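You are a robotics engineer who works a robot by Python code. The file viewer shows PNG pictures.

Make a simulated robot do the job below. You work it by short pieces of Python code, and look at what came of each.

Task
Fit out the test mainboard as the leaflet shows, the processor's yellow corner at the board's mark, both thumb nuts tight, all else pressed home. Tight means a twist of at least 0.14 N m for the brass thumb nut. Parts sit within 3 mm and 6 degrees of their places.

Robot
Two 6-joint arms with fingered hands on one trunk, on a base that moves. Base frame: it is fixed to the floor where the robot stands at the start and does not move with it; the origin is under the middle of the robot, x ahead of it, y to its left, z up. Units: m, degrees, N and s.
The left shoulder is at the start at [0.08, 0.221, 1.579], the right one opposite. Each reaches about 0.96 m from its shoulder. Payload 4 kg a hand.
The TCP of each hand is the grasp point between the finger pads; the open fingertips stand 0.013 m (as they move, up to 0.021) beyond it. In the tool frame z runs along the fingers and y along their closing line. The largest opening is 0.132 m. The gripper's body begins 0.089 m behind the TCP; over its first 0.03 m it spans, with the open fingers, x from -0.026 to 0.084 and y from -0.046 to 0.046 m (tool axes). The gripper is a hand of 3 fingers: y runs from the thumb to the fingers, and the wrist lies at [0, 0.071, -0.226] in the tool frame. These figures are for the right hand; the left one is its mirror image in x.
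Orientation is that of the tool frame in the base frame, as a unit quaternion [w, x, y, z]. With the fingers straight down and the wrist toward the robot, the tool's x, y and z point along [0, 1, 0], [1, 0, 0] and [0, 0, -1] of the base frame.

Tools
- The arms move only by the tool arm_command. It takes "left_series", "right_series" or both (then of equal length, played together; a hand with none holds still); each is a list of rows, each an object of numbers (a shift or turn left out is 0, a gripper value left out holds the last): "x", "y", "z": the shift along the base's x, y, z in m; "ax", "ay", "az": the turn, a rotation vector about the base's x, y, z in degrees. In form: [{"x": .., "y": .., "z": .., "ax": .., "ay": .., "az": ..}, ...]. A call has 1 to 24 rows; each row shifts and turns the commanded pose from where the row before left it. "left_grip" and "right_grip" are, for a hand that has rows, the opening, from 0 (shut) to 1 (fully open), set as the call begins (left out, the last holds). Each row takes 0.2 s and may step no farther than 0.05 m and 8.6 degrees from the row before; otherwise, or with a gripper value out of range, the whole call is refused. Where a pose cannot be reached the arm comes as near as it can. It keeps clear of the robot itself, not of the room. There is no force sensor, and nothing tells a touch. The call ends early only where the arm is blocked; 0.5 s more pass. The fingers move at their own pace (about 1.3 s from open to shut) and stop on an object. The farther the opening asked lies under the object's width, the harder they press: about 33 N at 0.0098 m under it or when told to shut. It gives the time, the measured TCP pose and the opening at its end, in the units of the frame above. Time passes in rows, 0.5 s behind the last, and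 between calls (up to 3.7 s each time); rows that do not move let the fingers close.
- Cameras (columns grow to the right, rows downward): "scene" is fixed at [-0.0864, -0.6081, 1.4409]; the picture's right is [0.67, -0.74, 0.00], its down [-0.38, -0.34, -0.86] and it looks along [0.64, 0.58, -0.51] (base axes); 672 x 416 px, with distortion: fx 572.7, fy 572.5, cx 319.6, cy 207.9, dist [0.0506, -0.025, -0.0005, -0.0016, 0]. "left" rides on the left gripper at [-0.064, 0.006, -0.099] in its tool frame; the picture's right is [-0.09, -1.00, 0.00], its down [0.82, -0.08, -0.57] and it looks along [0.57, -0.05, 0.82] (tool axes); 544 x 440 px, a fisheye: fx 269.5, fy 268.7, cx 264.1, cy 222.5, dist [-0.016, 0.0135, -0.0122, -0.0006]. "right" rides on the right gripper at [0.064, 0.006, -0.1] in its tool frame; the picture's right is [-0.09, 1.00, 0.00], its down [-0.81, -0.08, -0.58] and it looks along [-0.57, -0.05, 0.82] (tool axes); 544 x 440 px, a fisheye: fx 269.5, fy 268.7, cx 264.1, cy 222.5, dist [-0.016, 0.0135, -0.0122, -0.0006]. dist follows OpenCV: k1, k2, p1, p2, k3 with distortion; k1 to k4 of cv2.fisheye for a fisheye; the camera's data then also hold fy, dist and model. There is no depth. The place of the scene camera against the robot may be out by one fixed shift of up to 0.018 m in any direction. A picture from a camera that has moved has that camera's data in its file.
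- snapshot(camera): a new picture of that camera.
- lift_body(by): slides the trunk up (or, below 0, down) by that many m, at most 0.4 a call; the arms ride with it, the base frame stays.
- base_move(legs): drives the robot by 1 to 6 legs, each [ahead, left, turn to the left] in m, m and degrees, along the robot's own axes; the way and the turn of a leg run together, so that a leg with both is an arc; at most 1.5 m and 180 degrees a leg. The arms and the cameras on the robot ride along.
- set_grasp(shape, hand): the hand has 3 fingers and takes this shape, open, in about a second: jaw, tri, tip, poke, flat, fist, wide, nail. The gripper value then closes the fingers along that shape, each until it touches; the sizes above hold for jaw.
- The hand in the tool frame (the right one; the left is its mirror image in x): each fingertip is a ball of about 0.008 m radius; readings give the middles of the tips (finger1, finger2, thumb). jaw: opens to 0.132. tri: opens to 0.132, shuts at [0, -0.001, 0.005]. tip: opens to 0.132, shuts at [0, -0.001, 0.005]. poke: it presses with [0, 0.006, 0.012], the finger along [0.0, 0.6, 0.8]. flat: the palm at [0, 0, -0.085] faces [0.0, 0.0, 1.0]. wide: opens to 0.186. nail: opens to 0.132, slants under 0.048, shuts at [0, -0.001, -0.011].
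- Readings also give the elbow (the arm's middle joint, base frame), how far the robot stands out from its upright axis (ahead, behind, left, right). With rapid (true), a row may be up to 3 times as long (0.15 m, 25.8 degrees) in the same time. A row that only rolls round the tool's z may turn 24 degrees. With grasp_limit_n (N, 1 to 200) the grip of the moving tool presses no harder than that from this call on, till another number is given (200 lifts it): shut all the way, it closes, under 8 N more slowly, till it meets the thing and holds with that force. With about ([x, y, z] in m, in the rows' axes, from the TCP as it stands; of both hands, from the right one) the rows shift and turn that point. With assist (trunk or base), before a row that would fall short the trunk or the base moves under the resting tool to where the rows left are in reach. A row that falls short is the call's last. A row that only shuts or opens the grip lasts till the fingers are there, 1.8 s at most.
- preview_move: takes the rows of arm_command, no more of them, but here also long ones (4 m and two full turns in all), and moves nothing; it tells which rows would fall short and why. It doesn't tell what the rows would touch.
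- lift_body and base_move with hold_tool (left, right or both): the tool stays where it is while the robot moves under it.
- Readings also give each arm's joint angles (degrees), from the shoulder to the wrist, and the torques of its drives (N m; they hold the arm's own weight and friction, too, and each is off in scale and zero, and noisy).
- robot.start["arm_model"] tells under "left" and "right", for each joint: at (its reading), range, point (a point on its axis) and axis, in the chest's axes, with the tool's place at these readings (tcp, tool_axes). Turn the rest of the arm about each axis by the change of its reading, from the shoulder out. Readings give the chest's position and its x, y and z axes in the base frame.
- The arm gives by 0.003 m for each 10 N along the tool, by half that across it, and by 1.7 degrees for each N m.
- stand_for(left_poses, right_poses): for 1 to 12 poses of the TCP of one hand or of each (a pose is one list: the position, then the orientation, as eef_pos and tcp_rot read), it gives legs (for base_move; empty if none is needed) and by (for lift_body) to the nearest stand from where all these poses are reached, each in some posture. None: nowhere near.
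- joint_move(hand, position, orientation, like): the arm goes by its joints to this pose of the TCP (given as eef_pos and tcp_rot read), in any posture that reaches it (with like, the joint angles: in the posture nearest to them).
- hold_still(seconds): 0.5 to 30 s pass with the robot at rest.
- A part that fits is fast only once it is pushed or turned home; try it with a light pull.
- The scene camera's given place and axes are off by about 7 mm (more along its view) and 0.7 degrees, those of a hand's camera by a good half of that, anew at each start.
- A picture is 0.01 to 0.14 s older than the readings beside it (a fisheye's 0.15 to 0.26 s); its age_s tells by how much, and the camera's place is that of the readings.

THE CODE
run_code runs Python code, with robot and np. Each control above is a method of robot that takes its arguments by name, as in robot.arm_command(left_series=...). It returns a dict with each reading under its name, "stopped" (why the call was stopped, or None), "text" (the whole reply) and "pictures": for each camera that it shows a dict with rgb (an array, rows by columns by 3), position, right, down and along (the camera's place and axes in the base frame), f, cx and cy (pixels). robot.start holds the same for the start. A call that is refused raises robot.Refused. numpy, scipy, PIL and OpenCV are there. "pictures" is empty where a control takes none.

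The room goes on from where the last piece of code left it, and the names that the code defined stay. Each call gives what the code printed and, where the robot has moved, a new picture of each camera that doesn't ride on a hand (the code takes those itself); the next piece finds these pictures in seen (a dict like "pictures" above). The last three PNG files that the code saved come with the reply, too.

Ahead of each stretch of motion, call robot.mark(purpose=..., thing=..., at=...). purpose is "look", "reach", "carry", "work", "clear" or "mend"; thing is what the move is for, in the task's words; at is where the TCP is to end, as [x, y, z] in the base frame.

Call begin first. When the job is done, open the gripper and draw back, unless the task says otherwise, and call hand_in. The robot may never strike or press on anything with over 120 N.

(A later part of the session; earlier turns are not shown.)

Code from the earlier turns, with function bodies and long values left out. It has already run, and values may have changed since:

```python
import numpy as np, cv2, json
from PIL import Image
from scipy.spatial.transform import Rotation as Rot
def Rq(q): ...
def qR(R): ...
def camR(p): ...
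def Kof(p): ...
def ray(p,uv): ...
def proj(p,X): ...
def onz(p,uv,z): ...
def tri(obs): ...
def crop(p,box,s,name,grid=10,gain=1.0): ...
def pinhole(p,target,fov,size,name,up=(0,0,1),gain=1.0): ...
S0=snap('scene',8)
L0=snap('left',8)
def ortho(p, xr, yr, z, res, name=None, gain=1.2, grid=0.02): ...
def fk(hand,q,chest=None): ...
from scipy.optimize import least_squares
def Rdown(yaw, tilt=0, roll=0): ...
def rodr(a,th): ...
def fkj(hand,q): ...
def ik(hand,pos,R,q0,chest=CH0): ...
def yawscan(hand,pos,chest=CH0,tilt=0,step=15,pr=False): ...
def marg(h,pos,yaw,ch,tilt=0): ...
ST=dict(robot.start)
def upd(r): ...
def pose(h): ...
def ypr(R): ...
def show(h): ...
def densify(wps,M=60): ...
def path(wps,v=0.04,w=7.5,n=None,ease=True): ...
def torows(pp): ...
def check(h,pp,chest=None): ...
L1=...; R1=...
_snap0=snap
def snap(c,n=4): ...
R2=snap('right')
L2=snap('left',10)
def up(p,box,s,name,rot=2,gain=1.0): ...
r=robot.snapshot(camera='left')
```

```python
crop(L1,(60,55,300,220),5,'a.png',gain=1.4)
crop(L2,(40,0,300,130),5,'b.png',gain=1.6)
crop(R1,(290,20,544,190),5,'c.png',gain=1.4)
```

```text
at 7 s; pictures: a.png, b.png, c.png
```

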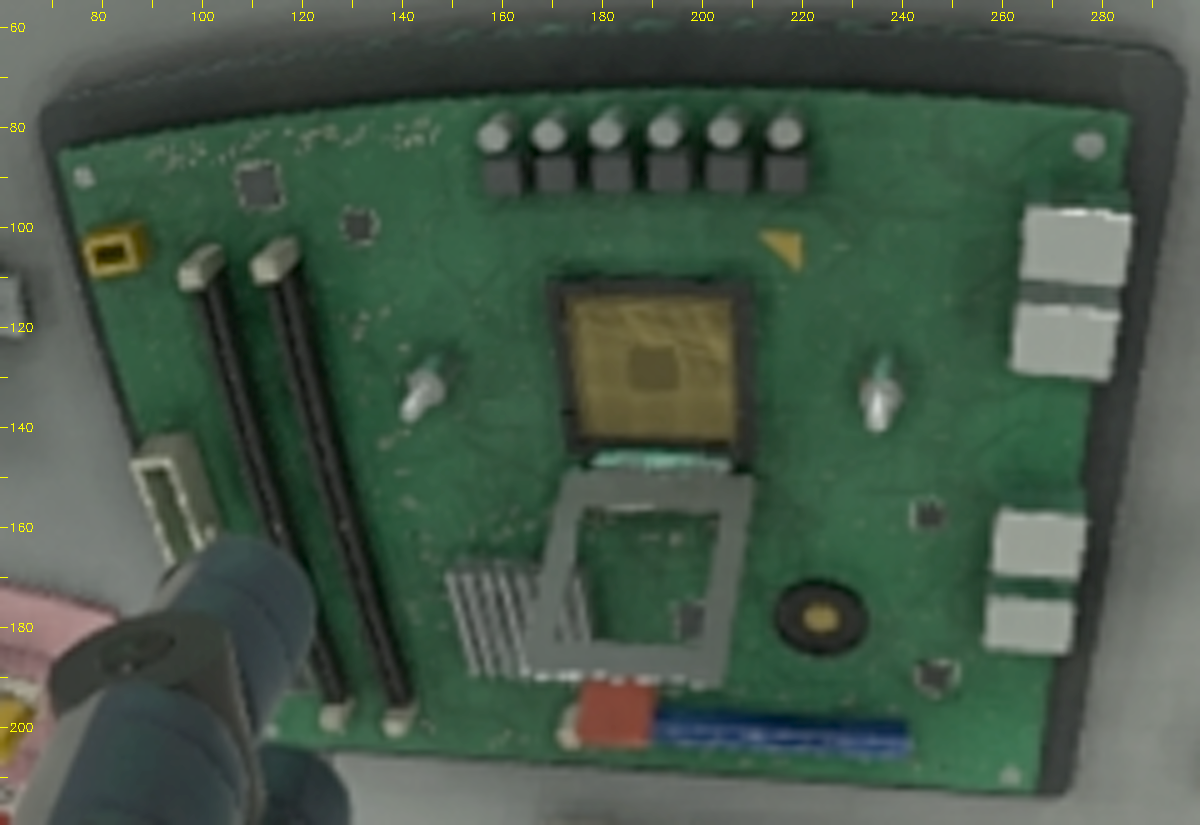

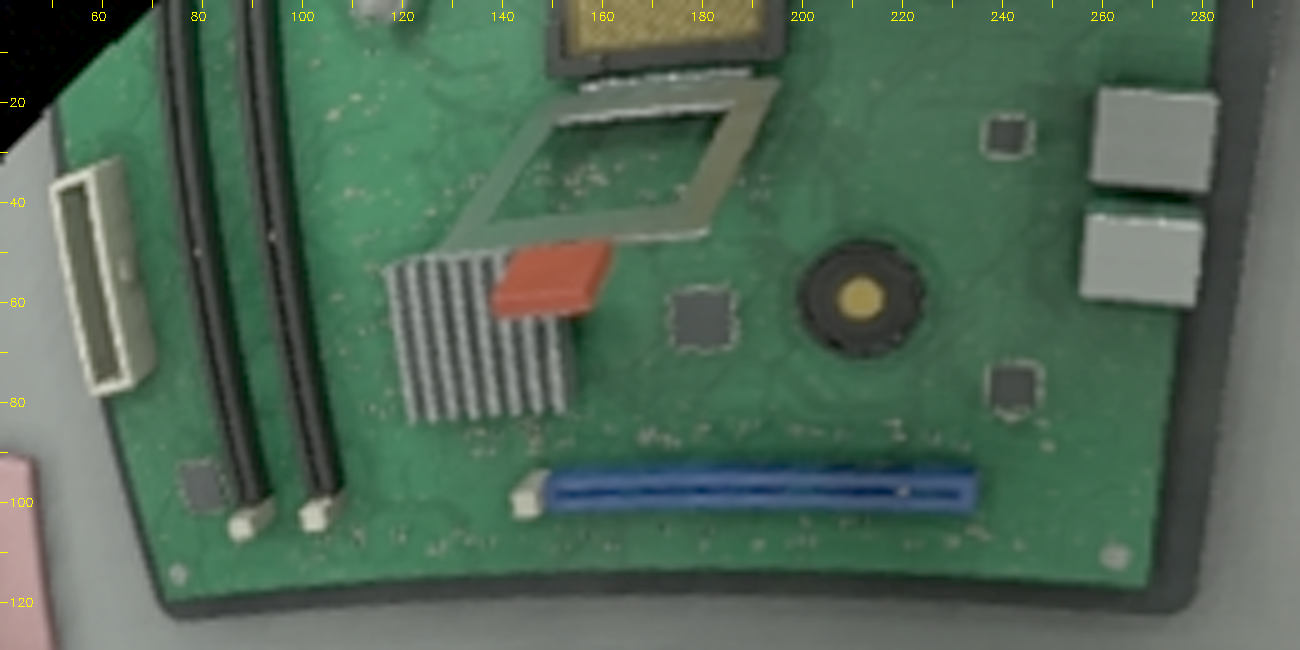

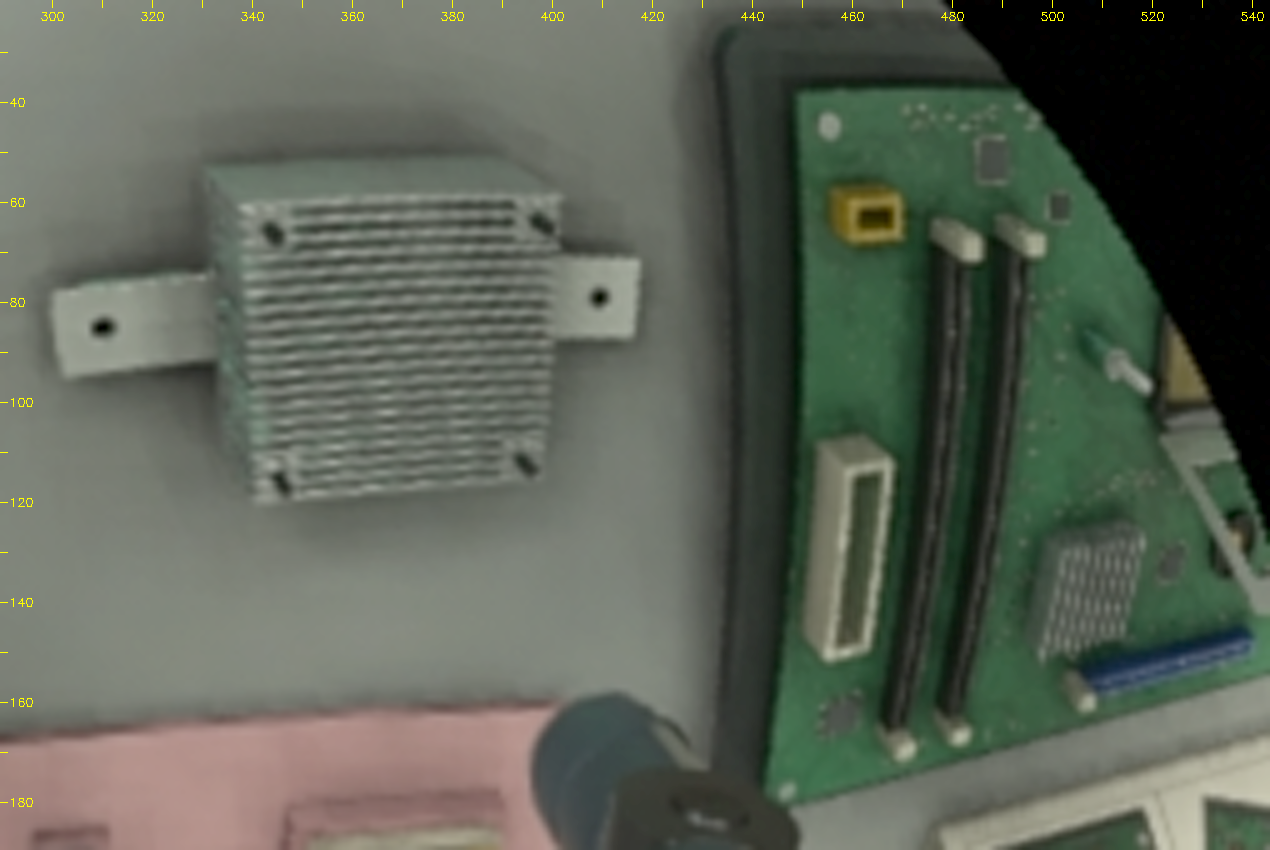

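```python
V={'L0':L0,'L1':L1,'L2':L2,'R1':R1,'R2':R2,'S0':S0}; S0['cam']='scene'
OBS={}
def add(v,org,s,d):
    for k,(X,Y) in d.items(): OBS[(v,k)]=np.array([org[0]+(X+.5)/s-.5,org[1]+(Y+.5)/s-.5])
add('L1',(60,55),5,dict(sNR=(84,177),sNL=(1089,145),sFL=(1010,775),sFR=(271,731),coin=(820,618),cA=(260,186),cB=(358,226),cC=(929,514),cD=(936,677),sock=(654,368),r1n=(194,277),r2n=(268,268),r1f=(333,717),r2f=(396,724),studR=(408,412),studL=(878,423),yel=(109,253)))
add('L2',(40,0),5,dict(sFL=(1115,556),sFR=(179,574),coin=(860,298),cC=(1006,135),cD=(1013,387),cE=(703,318),cF=(203,486),r1f=(242,527),r2f=(314,517),pp=(526,502),keyP=(904,491)))
add('R1',(290,20),5,dict(sNR=(829,125),sFR=(787,791),cA=(992,160),cB=(1059,206),cE=(1171,563),cF=(840,715),r1n=(971,250),r2n=(1035,245),r1f=(904,746),r2f=(959,733),pp=(1086,700),studR=(1146,385),yel=(875,217),hsR=(103,327),hsL=(599,297)))
add('L0',(370,0),4,dict(sFL=(280,373),coin=(500,295),cD=(418,357),cE=(508,193),cC=(570,433),keyP=(374,255),nutA=(232,598),nutB=(422,1122),fan=(576,835),mFR=(189,705),mNR=(311,770),mFL=(50,965),tNL=(385,1325)))
add('S0',(160,170),6,dict(sNL=(325,424),sNR=(791,749),sFR=(1239,493),coin=(742,340),cA=(705,660),cB=(684,607),cC=(613,347),cE=(812,375),cF=(1152,505),sock=(642,462),studL=(538,345),studR=(745,478),r1n=(785,632),r2n=(738,600),r1f=(1130,445),r2f=(1085,418),pp=(971,353),fan=(275,301),mNL=(289,105),mNR=(452,212),mFR=(556,169),yel=(825,690),nutA=(630,143),nutB=(87,154)))
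add('S0',(310,210),6,dict(bNL=(393,413),bNR=(805,801),bFR=(1431,536),hsR=(343,787)))
add('S0',(0,0),2,dict(tNL=(229,403)))
add('R2',(0,0),2,dict(sFR=(896,152),cF=(917,109),r1f=(951,127),r2f=(979,126),bNR=(378,121),bNL=(785,94),bFR=(468,443)))
add('R1',(0,0),2,dict(bNR=(523,341),bFR=(552,537)))
add('L1',(0,0),2,dict(fan=(692,241),nutA=(617,430),nutB=(866,281),tNL=(1012,205),hsL=(117,232)))
add('L2',(0,0),2,dict(nutA=(655,234),nutB=(944,47),bNL=(92,183)))
add('L1',(325,165),12,dict(mNR=(238,174),mNL=(1024,294),mFR=(124,465),cpuY=(835,368),cpuNR=(562,275),cpuFL=(722,590)))
add('L2',(350,60),11,dict(mNR=(235,130),mNL=(1089,425),mFR=(104,538),mFL=(934,770),cpuY=(925,438),cpuNR=(605,305),cpuFL=(797,733),cpuFR=(500,606)))
add('S0',(200,170),15,dict(cpuY=(250,240),cpuNR=(392,378),cpuFR=(578,300),cpuFL=(445,165)))
def orth(R):
    u,_,vt=np.linalg.svd(R);return u@vt
NOM={'left':(np.array([-0.0642,0.0063,-0.0995]),orth(np.array([[-0.092,-0.9958,-0.0005],[0.8147,-0.0748,-0.575],[0.5725,-0.0533,0.8182]]).T)),
     'right':(np.array([0.0642,0.0063,-0.0995]),orth(np.array([[-0.092,0.9958,-0.0005],[-0.8147,-0.0748,-0.575],[-0.5725,-0.0533,0.8182]]).T))}
def tcpmeas(p):
    h=p['cam'];R1_=Rq(p['st'][h+'_tcp_rot']);p1=np.array(p['st'][h+'_eef_pos'])
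    R2_=orth(camR(p))@NOM[h][1].T;Rm=orth(R1_+R2_);p2=p['position']-Rm@NOM[h][0]
    return (p1+p2)/2,Rm
def rv(x): return Rot.from_rotvec(x).as_matrix()
def mk(p,pos,R):
    q=dict(p);q['position']=pos;q['right'],q['down'],q['along']=R.T;return q
HE={'left':np.zeros(6),'right':np.zeros(6)};DV={};PT={}
def cam(p,he=None,dv=None):
    if isinstance(p,str): dv=DV.get(p) if dv is None else dv; p=V[p]
    dv=np.zeros(6) if dv is None else dv
    if p['cam']=='scene': return mk(p,p['position']+dv[:3],rv(dv[3:])@orth(camR(p)))
    he=HE[p['cam']] if he is None else he
    if 'tm' not in p: p['tm']=tcpmeas(p)
    t,R=p['tm'];t=t+dv[:3];R=rv(dv[3:])@R;n=NOM[p['cam']]
    q=mk(p,t+R@(n[0]+he[:3]),R@rv(he[3:])@n[1]);q['tcp']=(t,R);return q
TOBS=[]  # (view, tool point, uv, sigma)
def BA(verbose=True,flat=('sNR','sNL','sFL','sFR')):
    names=sorted({k for v,k in OBS if sum(1 for (a,b) in OBS if b==k)>=2})
    vs=sorted({v for v,k in OBS})
    for k in names:
        if k not in PT: PT[k]=tri([(cam(v),OBS[(v,kk)]) for v,kk in OBS if kk==k])[0]
    x0=np.r_[HE['left'],HE['right'],np.concatenate([DV.get(v,np.zeros(6)) for v in vs]),np.concatenate([PT[k] for k in names])]
    by={v:[(names.index(k),OBS[(vv,k)]) for vv,k in OBS if vv==v and k in names] for v in vs}
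    by={v:(np.array([a for a,b in l],int),np.array([b for a,b in l])) for v,l in by.items()}
    def f(x):
        he={'left':x[:6],'right':x[6:12]};X=x[12+6*len(vs):].reshape(-1,3);res=[]
        for h in he: res+= [he[h][:3]/0.003,he[h][3:]/np.radians(.4)]
        for i,v in enumerate(vs):
            dv=x[12+6*i:18+6*i];p=V[v]
            res+=[dv[:3]/.01,dv[3:]/np.radians(.7)] if p['cam']=='scene' else [dv[:3]/.0005,dv[3:]/np.radians(.08)]
            c=cam(p,he.get(p['cam']),dv)
            if len(by[v][0]): res.append(((proj(c,X[by[v][0]])-by[v][1])/0.35).ravel())
        for v,tp,uv,sg in TOBS:
            c=cam(V[v],he[V[v]['cam']],np.zeros(6));res.append((proj(c,c['tcp'][0]+c['tcp'][1]@tp)[0]-uv)/sg)
        z=np.array([X[names.index(k)][2] for k in flat]);res.append((z-z.mean())/0.0002)
        return np.concatenate(res)
    s=least_squares(f,x0,loss='soft_l1',f_scale=1.5,x_scale=1e-3,max_nfev=25)
    x=s.x;HE['left']=x[:6];HE['right']=x[6:12]
    for i,v in enumerate(vs): DV[v]=x[12+6*i:18+6*i]
    X=x[12+6*len(vs):].reshape(-1,3)
    for i,k in enumerate(names): PT[k]=X[i]
    cov=np.linalg.inv(s.jac.T@s.jac);sd=np.sqrt(np.diag(cov))
    for j,h in enumerate(HE): print(h,(HE[h][:3]*1e3).round(2),np.degrees(HE[h][3:]).round(2),'sd',(sd[6*j:6*j+3]*1e3).round(2),np.degrees(sd[6*j+3:6*j+6]).round(2))
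    for v in vs:
        if not len(by[v][0]): continue
        e=proj(cam(v),X[by[v][0]])-by[v][1];n=np.linalg.norm(e,axis=1)
        if verbose: print(v,(DV[v][:3]*1e3).round(1),np.degrees(DV[v][3:]).round(2),'rms %.2f'%np.sqrt((n**2).mean()),[(names[i],round(float(a),1)) for i,a in zip(by[v][0],n) if a>0.9])
BA()
for k in PT: print(k,PT[k].round(4))
```

```text
left [ 0.43 -0.9  -0.92] [ 0.51  0.09 -0.37] sd [0.91 1.15 2.27] [0.15 0.14 0.18]
right [-4.37  7.97 -0.68] [-0.37  0.08  0.02] sd [1.8  2.4  2.26] [0.23 0.19 0.18]
L0 [-0.2 -0.   0.1] [ 0.    0.02 -0.03] rms 0.23 []
L1 [-0.4  0.1  0.5] [ 0.01  0.03 -0.01] rms 0.34 [('nutB', 0.9)]
L2 [ 0.5 -0.2 -0.9] [-0.03 -0.05  0.05] rms 0.24 []
R1 [-0.   0.2  0. ] [0.01 0.01 0.02] rms 0.16 []
R2 [ 0.1 -0.1  0. ] [ 0.   -0.   -0.02] rms 0.18 []
S0 [-8.3  2.2 -8.9] [ 0.16 -0.45  0.06] rms 0.30 []
bFR [ 0.7389 -0.379   0.8097]
bNL [ 0.5854 -0.128   0.8094]
bNR [ 0.525  -0.3056  0.8098]
cA [ 0.4529 -0.0142  0.8234]
cB [0.4663 0.0083 0.824 ]
cC [0.551  0.1305 0.8241]
cD [0.603  0.1305 0.8245]
cE [0.5842 0.0705 0.8236]
cF [ 0.602  -0.0599  0.8236]
coin [0.5826 0.1022 0.8248]
cpuFL [0.6393 0.3332 0.8263]
cpuFR [0.6354 0.2993 0.8158]
cpuNR [0.6001 0.3018 0.8148]
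cpuY [0.603  0.3366 0.8248]
fan [0.4969 0.2409 0.8208]
hsL [ 0.4724 -0.118   0.813 ]
hsR [ 0.446  -0.2182  0.8145]
keyP [0.6228 0.1085 0.8299]
mFL [0.648  0.3632 0.8114]
mFR [0.6368 0.2561 0.811 ]
mNL [0.6015 0.368  0.8104]
mNR [0.5911 0.2611 0.8096]
nutA [0.6385 0.2151 0.835 ]
nutB [0.4999 0.3503 0.8357]
pp [0.6166 0.0295 0.8339]
r1f [ 0.6104 -0.044   0.8336]
r1n [ 0.4683 -0.0319  0.8339]
r2f [ 0.6121 -0.0233  0.8341]
r2n [ 0.4693 -0.0112  0.8343]
sFL [0.6409 0.1502 0.8241]
sFR [ 0.6238 -0.0767  0.8241]
sNL [0.4578 0.1649 0.8241]
sNR [ 0.44   -0.0619  0.8241]
sock [0.5083 0.0716 0.8258]
studL [0.512  0.1233 0.8454]
studR [0.5036 0.0202 0.8458]
tNL [0.4271 0.4734 0.8072]
yel [ 0.459  -0.0567  0.8305]
at 7 s; pictures: none, as the robot has not moved
```

```python
def ballpts(c,X,r,n=48):
    d=X-c['position'];D=np.linalg.norm(d);d/=D;a=np.cross(d,[0.3,0.2,1]);a/=np.linalg.norm(a);b=np.cross(d,a)
    t=np.linspace(0,2*np.pi,n,endpoint=False)[:,None];rr=r*D/np.sqrt(D*D-r*r)
    return X+rr*(np.cos(t)*a+np.sin(t)*b)
def over(c,box,s,name,pts=(),lines=(),gain=1.3,grid=10,ret=False):
    crop(c,box,s,'_t.tmp.png' if False else name,grid=grid,gain=gain)
    im=np.array(Image.open(name));o=np.array(box[:2])
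    cols=[(255,0,0),(0,255,255),(255,0,255),(255,255,0),(0,255,0),(255,128,0)]
    for i,X in enumerate(pts):
        for uv in proj(c,X): 
            q=((uv-o+.5)*s-.5).round().astype(int);cv2.circle(im,tuple(map(int,q)),1,cols[i%6],-1)
    for i,X in enumerate(lines):
        X=np.array(X);D=np.concatenate([np.linspace(a,b,12) for a,b in zip(X[:-1],X[1:])])
        q=(((proj(c,D)-o+.5)*s-.5)*16).round().astype(np.int32);cv2.polylines(im,[q],False,cols[i%6],1,cv2.LINE_AA,4)
    Image.fromarray(im).save(name);return im
def tipsw(c):
    t,R=c['tcp'];return [t+R@np.array(x) for x in c['st'][c['cam']+'_fingertips']]
ims=[]
for v,boxes in (('L2',[(75,150,155,250),(370,180,450,280)]),('R2',[(370,150,450,250),(75,180,155,280)])):
    c=cam(v);ims.append(np.hstack([over(c,b,7,'a.png',pts=[ballpts(c,X,.008) for X in tipsw(c)],gain=1.8) for b in boxes]))
Image.fromarray(np.vstack(ims)).save('a.png')
```

```text
at 7 s; pictures: a.png
```

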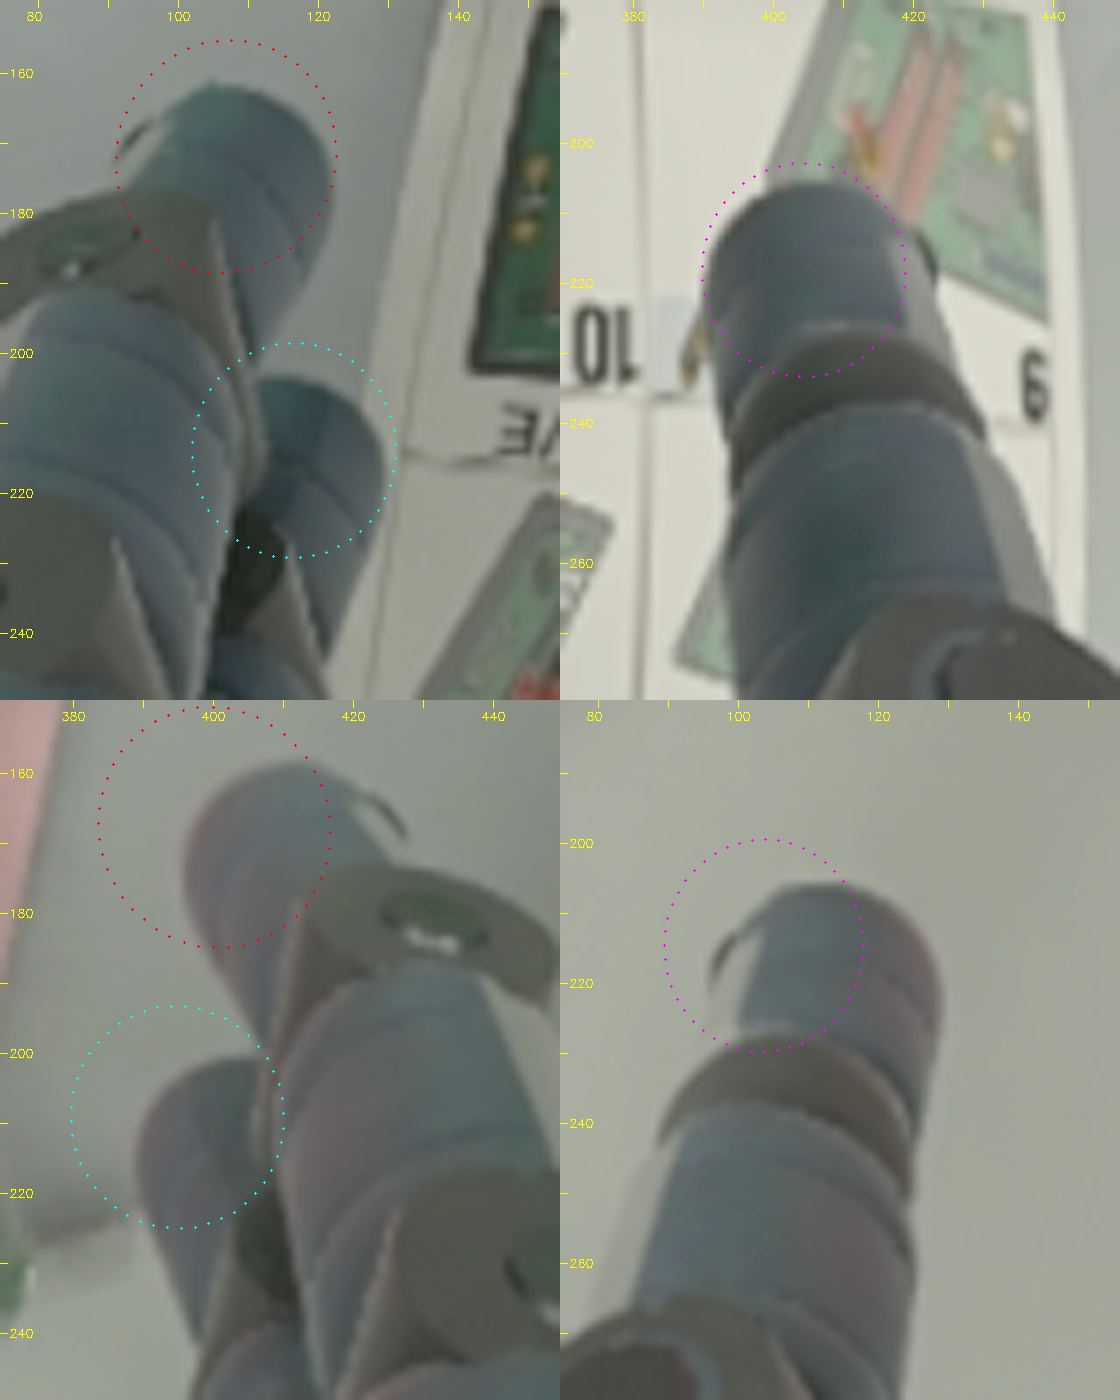

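```python
CMD={'left':tcpmeas(L2),'right':tcpmeas(R2)}
def plan(h,wps,**kw): return path([CMD[h]]+[(np.array(p,float),R) for p,R in wps],**kw)
def run(h,pp,grip=None,pad=0,quiet=False,**kw):
    rows=torows(pp)+[dict(x=0.)]*pad
    a={h+'_series':rows}
    if grip is not None: a[h+'_grip']=float(np.clip(grip/0.132,0,1))
    r=upd(robot.arm_command(**a,**kw)); CMD[h]=pp[-1]
    p,R=pose(h)
    if not quiet: print(h,'t%.1f'%ST['time'],'at',p,'err mm',((p-pp[-1][0])*1e3).round(1),'deg',np.degrees(Rot.from_matrix(R@pp[-1][1].T).as_rotvec()).round(2),'w',ST[h+'_width'],'q',ST[h+'_joint angles'],'tau',ST[h+'_joint torques'],'stopped',r['stopped'])
    return r
def go(h,wps,grip=None,v=0.04,w=7.5,n=None,pad=0,ease=True,**kw):
    pp=plan(h,wps,v=v,w=w,n=n,ease=ease)
    t=robot.preview_move(**{h+'_series':torows(pp)})['text']
    if 'every row is in reach' not in t: print('NOT MOVED',t,check(h,pp)); raise RuntimeError('reach')
    return run(h,pp,grip,pad,**kw)
def view(name,h,n=6):
    p=snap(h,n);m=p['rgb'].mean();p['cmd']=CMD.get(h);V[name]=p;return p
for y in (-5,-95,-185,175,85): print(y,marg('left',[.618,.318,.825],y,np.array(ST['chest position'])))
robot.mark(purpose='reach',thing='processor',at=[0.616,0.312,0.885])
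go('left',[([0.612,0.28,0.94],Rdown(-95,0,4)),([0.616,0.312,0.885],Rdown(-95))],grip=0.07)
L3=view('L3','left');crop(L3,(0,0,544,440),2,'a.png',grid=20);crop(L3,(180,70,350,210),7,'b.png')
```

```text
-5 (np.float64(14.708662636390997), array([  11.14336764,   23.29871224,    0.        ,   38.10784274,
        -10.52975293, -100.29133736,  -14.35313647]))
-95 (np.float64(46.198348537017324), array([  3.86456458,   5.60161925,   0.        ,  63.64715787,
       -43.00285541, -68.80165146, -82.88394141]))
-185 (np.float64(-47.02764754798267), array([  17.96797116,   -2.44267394,    0.        ,   72.99819165,
         25.28279341,  -35.73189955, -219.02764755]))
175 (np.float64(31.02797038679529), array([ 17.96744255,  -2.44158939,   0.        ,  72.9962163 ,
        25.28338869, -35.73377558, 140.97202961]))
85 (np.float64(26.608204328043627), array([ 23.00923766,  14.05945754,   0.        ,  52.35874095,
        34.48336719, -88.39179567,  54.17450622]))
left t9.0 at [0.6157 0.313  0.8843] err mm [-0.3  1.  -0.7] deg [ 0.12  0.11 -0.16] w 0.0705 q [3.2, 1.2, 0.0, 79.3, -40.8, -77.3, -90.2] tau [0.98, 9.43, 0.71, 6.63, -0.63, -0.04, -0.1] stopped None
at 9 s; pictures: scene, a.png, b.png
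```

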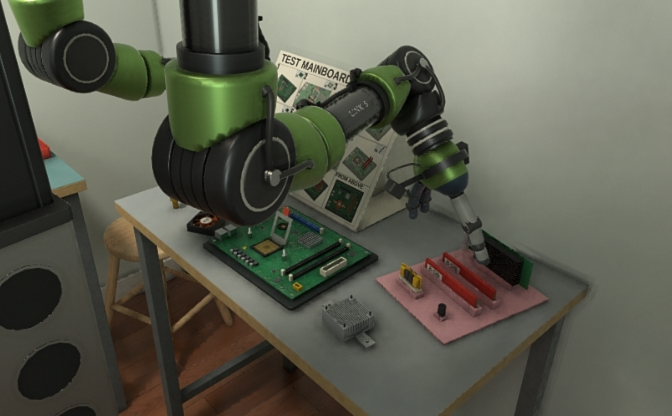

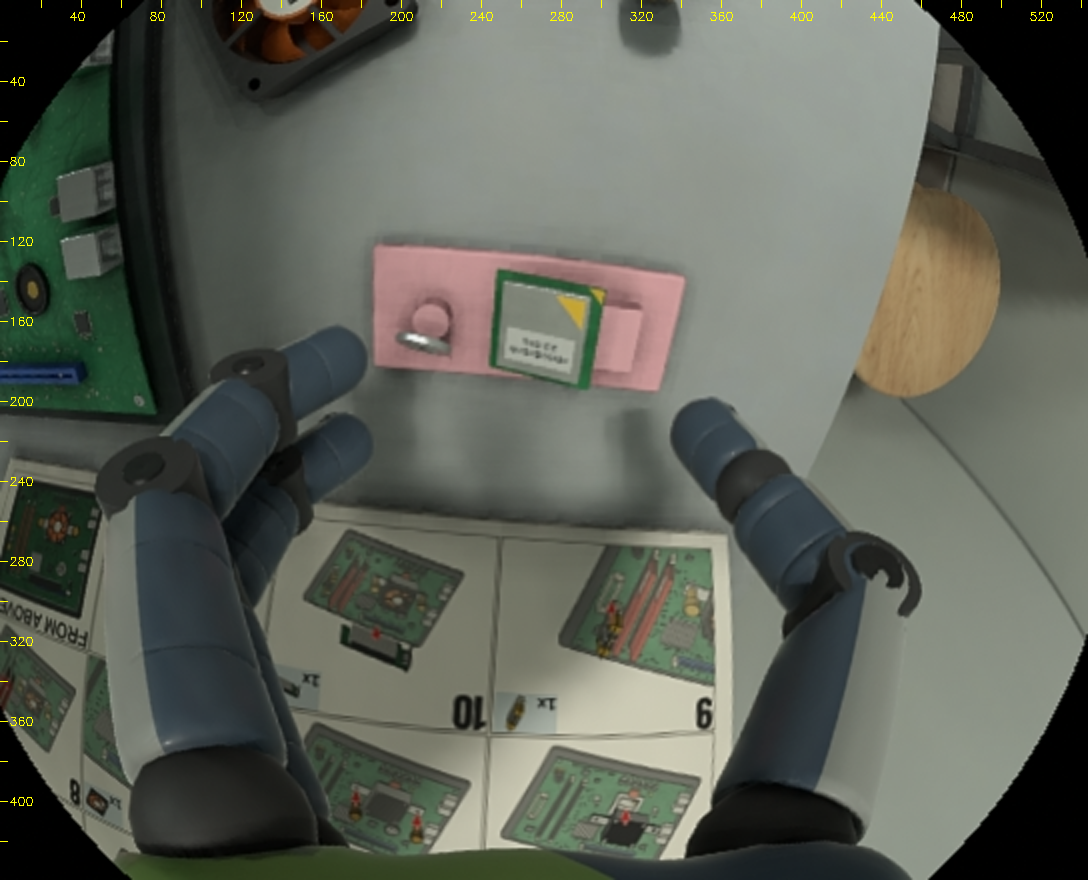

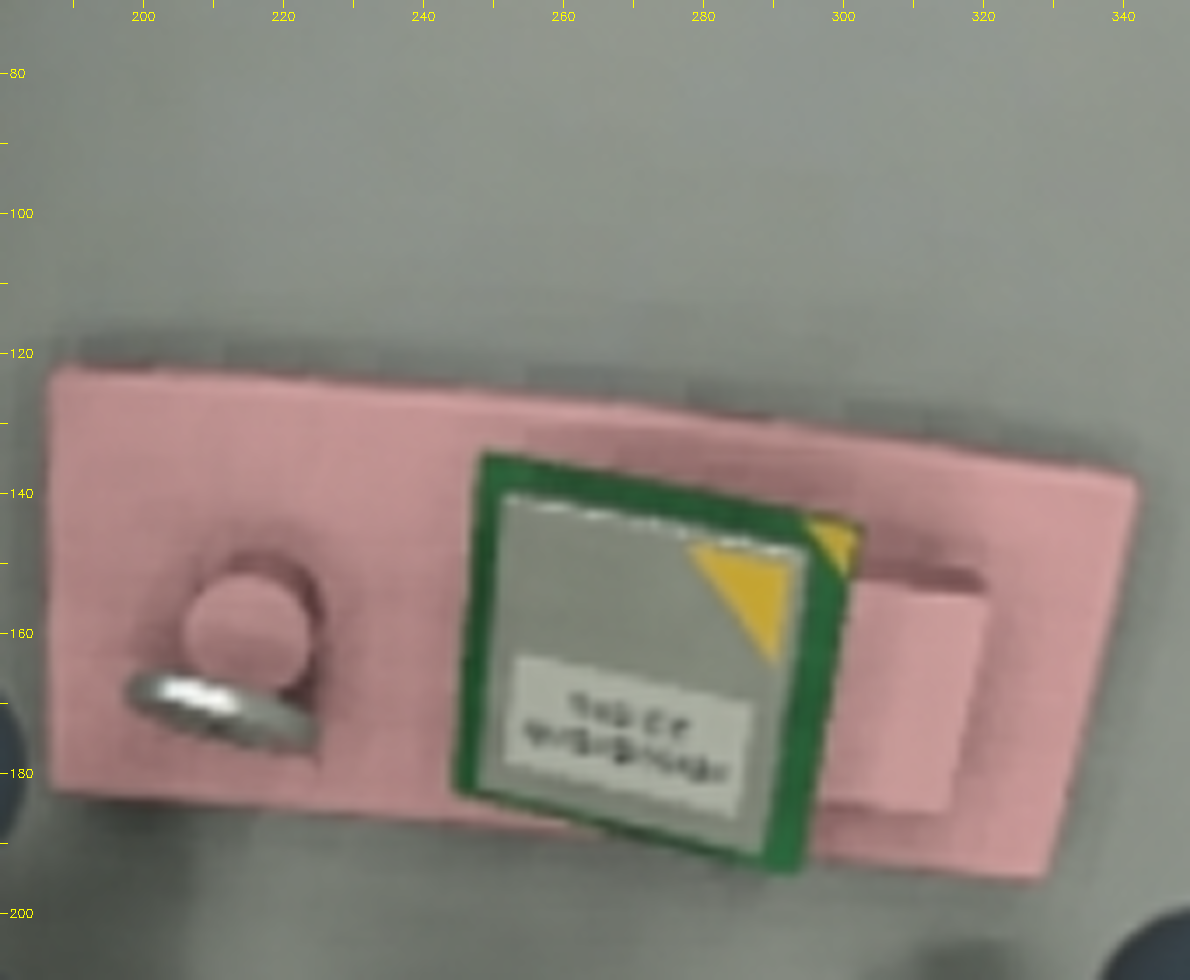

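```python
add('L3',(180,70),7,dict(mNR=(48,369),mNL=(1139,481),mFR=(50,790),mFL=(1045,879),cpuY=(861,527),cpuNR=(482,454),cpuFL=(800,876),cpuFR=(453,793),lidNR=(501,498),lidNL=(806,552),lidFR=(476,789),lidFL=(761,853),pedNL=(988,596),pedFL=(945,812),post=(246,635),cell=(221,711)))
add('L2',(350,60),11,dict(lidNR=(631,348),lidNL=(888,458),lidFR=(537,596),lidFL=(781,710),pedNL=(982,515),pedFL=(902,695),post=(402,423),cell=(358,495)))
add('L1',(325,165),12,dict(lidNR=(582,315),lidNL=(806,392),post=(373,400),cell=(330,452)))
add('L3',(0,0),2,dict(sFL=(139,399),coin=(33,289),cD=(82,324)))
add('L1',(60,55),5,dict(fBR=(566,472),fBL=(753,477),fTR=(518,675),fTL=(723,682),tabR=(578,745),tabL=(652,746),skNR=(550,279),skNL=(754,283),skFR=(567,457),skFL=(750,462),gNR=(569,296),gNL=(735,297),gFR=(579,439),gFL=(734,443)))
add('L2',(40,0),5,dict(fBR=(556,101),fBL=(778,84),fTR=(443,249),fTL=(708,234),tabR=(495,317),tabL=(589,314),skFR=(549,77),skFL=(786,61),gFR=(568,57),gFL=(764,43)))
add('S0',(160,170),6,dict(fBR=(755,452),fBL=(662,393),fTR=(797,296),fTL=(707,246),tabR=(782,235),tabL=(745,221),skNR=(630,514),skNL=(541,458),gNR=(634,502),gNL=(560,459),gFR=(721,460),gFL=(648,420)))
BA()
for k in PT:
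    if k[:3] in('cpu','lid','ped','pos','cel','tab','soc','stu') or k[0] in 'fgm' or k[:2] in('sk','sN','sF'): print(k,PT[k].round(4))
up(L3,(240,265,370,370),9,'a.png',gain=1.2)
c=cam('L3');print(ST['left_fingertips']);over(c,(130,150,390,260),5,'b.png',pts=[ballpts(c,X,.008) for X in tipsw(c)],gain=1.4);
```

```text
left [-0.59  0.11  0.62] [ 0.47 -0.02 -0.28] sd [0.8  0.95 1.9 ] [0.11 0.13 0.17]
right [-3.76  3.76  0.88] [-0.24  0.05  0.12] sd [1.8  1.91 2.02] [0.21 0.19 0.17]
L0 [-0.1  0.1 -0. ] [ 0.01  0.01 -0.04] rms 0.23 []
L1 [-0.4  0.5  0.3] [0.03 0.01 0.  ] rms 0.44 [('nutB', 1.0), ('fBR', 1.0), ('fTR', 1.1), ('tabL', 0.9)]
L2 [ 1.9 -0.1 -0.7] [-0.02 -0.02  0.04] rms 0.38 [('fTR', 1.0)]
L3 [-0.4 -0.4  0.3] [-0.02  0.01  0.  ] rms 0.18 []
R1 [-0.5  0.3 -0. ] [0.01 0.03 0.03] rms 0.17 []
R2 [ 0.7 -0.3  0. ] [-0.01 -0.03 -0.04] rms 0.19 []
S0 [-16.5  -3.4  -5.9] [ 0.03 -0.47 -0.08] rms 0.45 [('tNL', 0.9), ('fTR', 1.1), ('tabL', 1.2), ('gFL', 1.0)]
cpuFL [0.6419 0.3351 0.8202]
cpuFR [0.6376 0.3002 0.8103]
cpuNR [0.6021 0.3036 0.8082]
cpuY [0.6055 0.3388 0.8186]
fan [0.4971 0.241  0.816 ]
mFL [0.65   0.3647 0.8058]
mFR [0.6386 0.2562 0.8059]
mNL [0.6034 0.3693 0.8052]
mNR [0.5923 0.2611 0.8049]
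sFL [0.6422 0.149  0.8196]
sFR [ 0.6247 -0.0799  0.8196]
sNL [0.4575 0.1643 0.8196]
sNR [ 0.4392 -0.0645  0.8195]
sock [0.5084 0.0701 0.8212]
studL [0.5122 0.1223 0.841 ]
studR [0.5035 0.0183 0.8415]
cell [0.6254 0.2779 0.8159]
fBL [0.5372 0.0898 0.8247]
fBR [0.534  0.0458 0.8234]
fTL [0.5565 0.089  0.8727]
fTR [0.5513 0.0445 0.8745]
gFL [0.5291 0.0864 0.821 ]
gFR [0.5251 0.0499 0.8233]
gNL [0.4915 0.0906 0.8212]
gNR [0.4883 0.054  0.8226]
lidFL [0.6388 0.331  0.8211]
lidFR [0.6356 0.3027 0.813 ]
lidNL [0.6074 0.3336 0.8208]
lidNR [0.6053 0.3056 0.8118]
pedFL [0.6373 0.3504 0.8146]
pedNL [0.6136 0.3525 0.8143]
post [0.6174 0.281  0.8154]
skFL [0.5332 0.0906 0.8235]
skFR [0.5284 0.0467 0.8257]
skNL [0.488  0.0952 0.8215]
skNR [0.4837 0.0504 0.8224]
tabL [0.5637 0.0736 0.8855]
tabR [0.5616 0.0583 0.8869]
[[-0.0115, 0.0427, 0.006], [0.0122, 0.043, 0.0063], [0.0008, -0.0433, 0.0035]]
at 9 s; pictures: a.png, b.png
```

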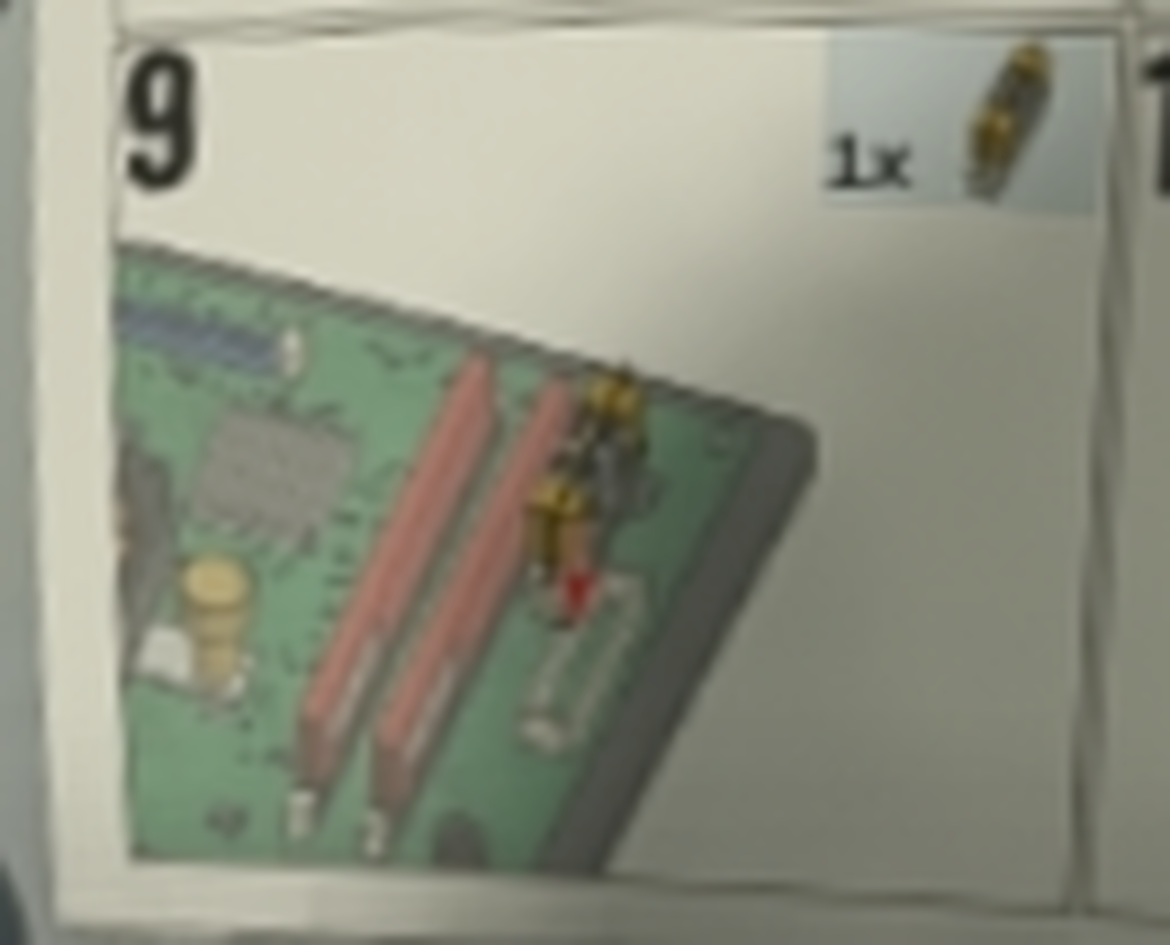

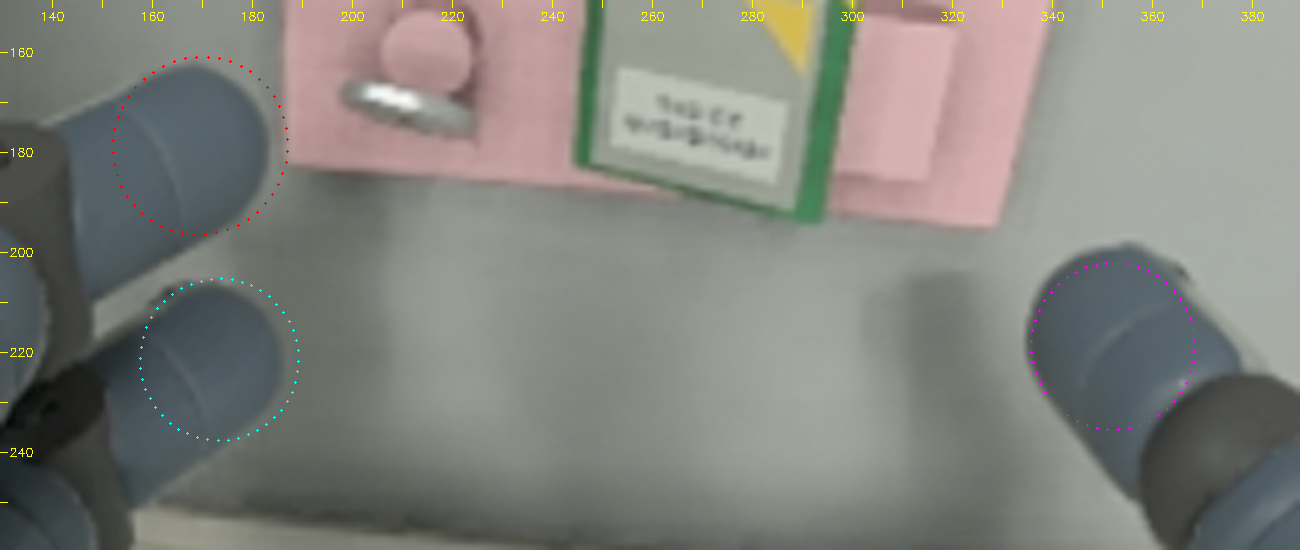

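```python
G={}  # variables
def solve(facs,iters=8,var=None,robust=2.0):
    var=G if var is None else var
    keys=[];idx={};n=0
    for f,ks,rb in facs:
        for k in ks:
            if k not in idx: idx[k]=n;n+=len(var[k]);keys.append(k)
    for it in range(iters):
        H=np.zeros((n,n));g=np.zeros(n)
        for f,ks,rb in facs:
            a=[var[k] for k in ks];r=np.ravel(f(*a));Js=[];ii=[]
            for j,k in enumerate(ks):
                for d in range(len(a[j])):
                    b=list(a);b[j]=a[j].copy();b[j][d]+=1e-6
                    Js.append((np.ravel(f(*b))-r)/1e-6);ii.append(idx[k]+d)
            J=np.array(Js).T;w=np.ones(len(r))
            if rb: w=1/(1+(r/robust)**2)
            H[np.ix_(ii,ii)]+=J.T@(J*w[:,None]);g[ii]+=J.T@(r*w)
        dx=-np.linalg.solve(H+1e-3*np.eye(n),g)
        for k in keys: var[k]=var[k]+dx[idx[k]:idx[k]+len(var[k])]
        if np.abs(dx).max()<2e-5: break
    sd=np.sqrt(np.diag(np.linalg.inv(H+1e-3*np.eye(n))))
    return {k:sd[idx[k]:idx[k]+len(var[k])] for k in keys}
def rv(x):
    th=np.linalg.norm(x)
    return np.eye(3) if th<1e-12 else rodr(np.asarray(x)/th,th)
PRE={'L0','L1','R1'}
C0=np.array([0.53,0.0,0.82])
def camx(p,he,dv,off):
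    if p['cam']=='scene': return mk(p,p['position']+dv[:3],rv(dv[3:])@orth(camR(p)))
    if 'tm' not in p: p['tm']=tcpmeas(p)
    t,R=p['tm'];t=t+dv[:3];R=rv(dv[3:])@R
    Ro=rv(off[3:]);t=C0+Ro@(t-C0)+off[:3];R=Ro@R;n=NOM[p['cam']]
    q=mk(p,t+R@(n[0]+he[:3]),R@rv(he[3:])@n[1]);q['tcp']=(t,R);return q
Z6=np.zeros(6)
for k in ['he_left','he_right','he_scene','off_left','off_right','off_scene','odo','noodo']: G[k]=np.zeros(6)
G['he_left']=HE['left'].copy();G['he_right']=HE['right'].copy()
def cam(v):
    p=V[v];h=p['cam'];return camx(p,G['he_'+h],G.get('dv_'+v,Z6),G['off_'+h]+(G['odo'] if v in PRE else 0))
def toolcam(h,he):
    n=NOM[h];return mk(V['L2'],n[0]+he[:3],rv(he[3:])@n[1])
TP={}  # name: (prior left-tool point, sigma, uvL, uvR)
TOBS=[];EXTRA=[]
def prior(k,mu,sg): 
    mu=np.array(mu,float);sg=np.array(sg,float);return (lambda x:(x-mu)/sg,[k],False)
def s6(a,b): return np.r_[[a]*3,[np.radians(b)]*3]
def BA(verbose=True,flat=('sNR','sNL','sFL','sFR'),only=None):
    cnt={}
    for v,k in OBS: cnt[k]=cnt.get(k,0)+1
    F=[prior('he_left',Z6,s6(.003,.4)),prior('he_right',Z6,s6(.003,.4)),prior('he_scene',Z6,s6(1e-5,1e-3)),prior('off_scene',Z6,s6(1e-5,1e-3)),prior('noodo',Z6,s6(1e-5,1e-3)),
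       prior('off_left',Z6,s6(1e-5,1e-3)),prior('off_right',Z6,s6(.001,.1)),prior('odo',Z6,[.003,.003,1e-4,1e-4,1e-4,.003])]
    vs=sorted({v for v,k in OBS})
    for v in vs:
        G.setdefault('dv_'+v,np.zeros(6));h=V[v]['cam']
        F.append(prior('dv_'+v,Z6,s6(.01,.7) if h=='scene' else s6(.0005,.08)))
        ks=[k for vv,k in OBS if vv==v and cnt[k]>=2]
        for k in ks:
            if k not in G: G[k]=tri([(cam(a),OBS[(a,b)]) for a,b in OBS if b==k])[0]
        if not ks: continue
        uv=np.array([OBS[(v,k)] for k in ks])
        def f(he,dv,off,odo,*X,p=V[v],uv=uv,cache={}):
            key=(he.tobytes(),dv.tobytes(),off.tobytes(),odo.tobytes())
            if cache.get('k')!=key: cache['k']=key;cache['c']=camx(p,he,dv,off+odo)
            return (proj(cache['c'],np.array(X))-uv)/0.35
        F.append((f,['he_'+h,'dv_'+v,'off_'+h,'odo' if v in PRE else 'noodo']+ks,True))
    F.append((lambda *X:(np.array(X)[:,2]-np.array(X)[:,2].mean())/0.0002,list(flat),False))
    for k,(X0,sg,a,b) in TP.items():
        G.setdefault(k,np.array(X0));F.append(prior(k,X0,sg))
        F.append((lambda X,hl,hr,a=a,b=b:np.r_[proj(toolcam('left',hl),X)[0]-a,proj(toolcam('right',hr),X*[-1,1,1])[0]-b]/0.6,[k,'he_left','he_right'],True))
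    for h,X,uv,sg in TOBS: F.append((lambda he,h=h,X=np.array(X),uv=np.array(uv),sg=sg:(proj(toolcam(h,he),X)[0]-uv)/sg,['he_'+h],True))
    global SD
    SD=solve(F+EXTRA)
    for k in ['he_left','he_right','off_right','odo']: print(k,(G[k][:3]*1e3).round(2),np.degrees(G[k][3:]).round(2),'sd',(SD[k][:3]*1e3).round(2),np.degrees(SD[k][3:]).round(2))
    for v in vs:
        ks=[k for vv,k in OBS if vv==v and cnt[k]>=2]
        if not ks or not verbose or (only and v not in only): continue
        e=proj(cam(v),[G[k] for k in ks])-np.array([OBS[(v,k)] for k in ks]);n=np.linalg.norm(e,axis=1);d=G['dv_'+v]
        print(v,(d[:3]*1e3).round(1),np.degrees(d[3:]).round(2),'rms %.2f'%np.sqrt((n**2).mean()),[(k,round(float(a),1)) for k,a in zip(ks,n) if a>1.0])
def pr(*ks):
    for k in ks: print(k,G[k].round(4),(SD[k]*1e3).round(1) if k in SD else '')
TOBS+=[('left',[-0.012,0.0430,0.006],(167.3,178.7),1.5),('left',[0.012,0.0430,0.006],(171.8,220.7),1.5),('left',[0.0,-0.0436,0.004],(351.5,216),1.5)]
a=np.hstack([L2['rgb'][140:400,30:180],R2['rgb'][140:400,348:498][:,::-1]]);b=np.hstack([L2['rgb'][140:400,340:490],R2['rgb'][140:400,38:188][:,::-1]])
for im,n in((a,'a.png'),(b,'b.png')):
    im=cv2.resize(im,None,fx=4,fy=4,interpolation=cv2.INTER_CUBIC);Image.fromarray((255*(im/255.)**(1/1.8)).astype(np.uint8)).save(n)
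BA()
```

```text
he_left [-1.24 -0.93  0.39] [ 0.4   0.01 -0.11] sd [0.59 0.53 0.9 ] [0.1  0.12 0.14]
he_right [-1.64  3.33  0.05] [-0.19  0.04  0.26] sd [1.7  1.66 1.64] [0.21 0.19 0.17]
off_right [0.29 0.29 0.04] [ 0.    0.01 -0.01] sd [0.96 0.96 0.96] [0.1 0.1 0.1]
odo [-1.53  1.34  0.02] [ 0.    0.   -0.07] sd [0.59 0.57 0.1 ] [0.01 0.01 0.08]
L0 [ 0.2 -0.2  0.1] [-0.01 -0.   -0.02] rms 0.23 []
L1 [-0.2  0.2  0.4] [0.01 0.   0.02] rms 0.41 [('nutB', 1.0), ('tabL', 1.1)]
L2 [ 0.8  0.2 -0.6] [-0.01 -0.04  0.03] rms 0.58 [('fBR', 1.8), ('fTR', 2.5)]
L3 [-0.8 -0.2  0.1] [ 0.    0.02 -0.02] rms 0.17 []
R1 [-0.   0.1  0. ] [-0.01  0.    0.02] rms 0.17 []
R2 [ 0.1  0.  -0. ] [ 0.02 -0.   -0.03] rms 0.18 []
S0 [-21.6  -0.2  -5. ] [ 0.02 -0.47 -0.31] rms 0.43 [('tabL', 1.3)]
at 9 s; pictures: a.png, b.png
```

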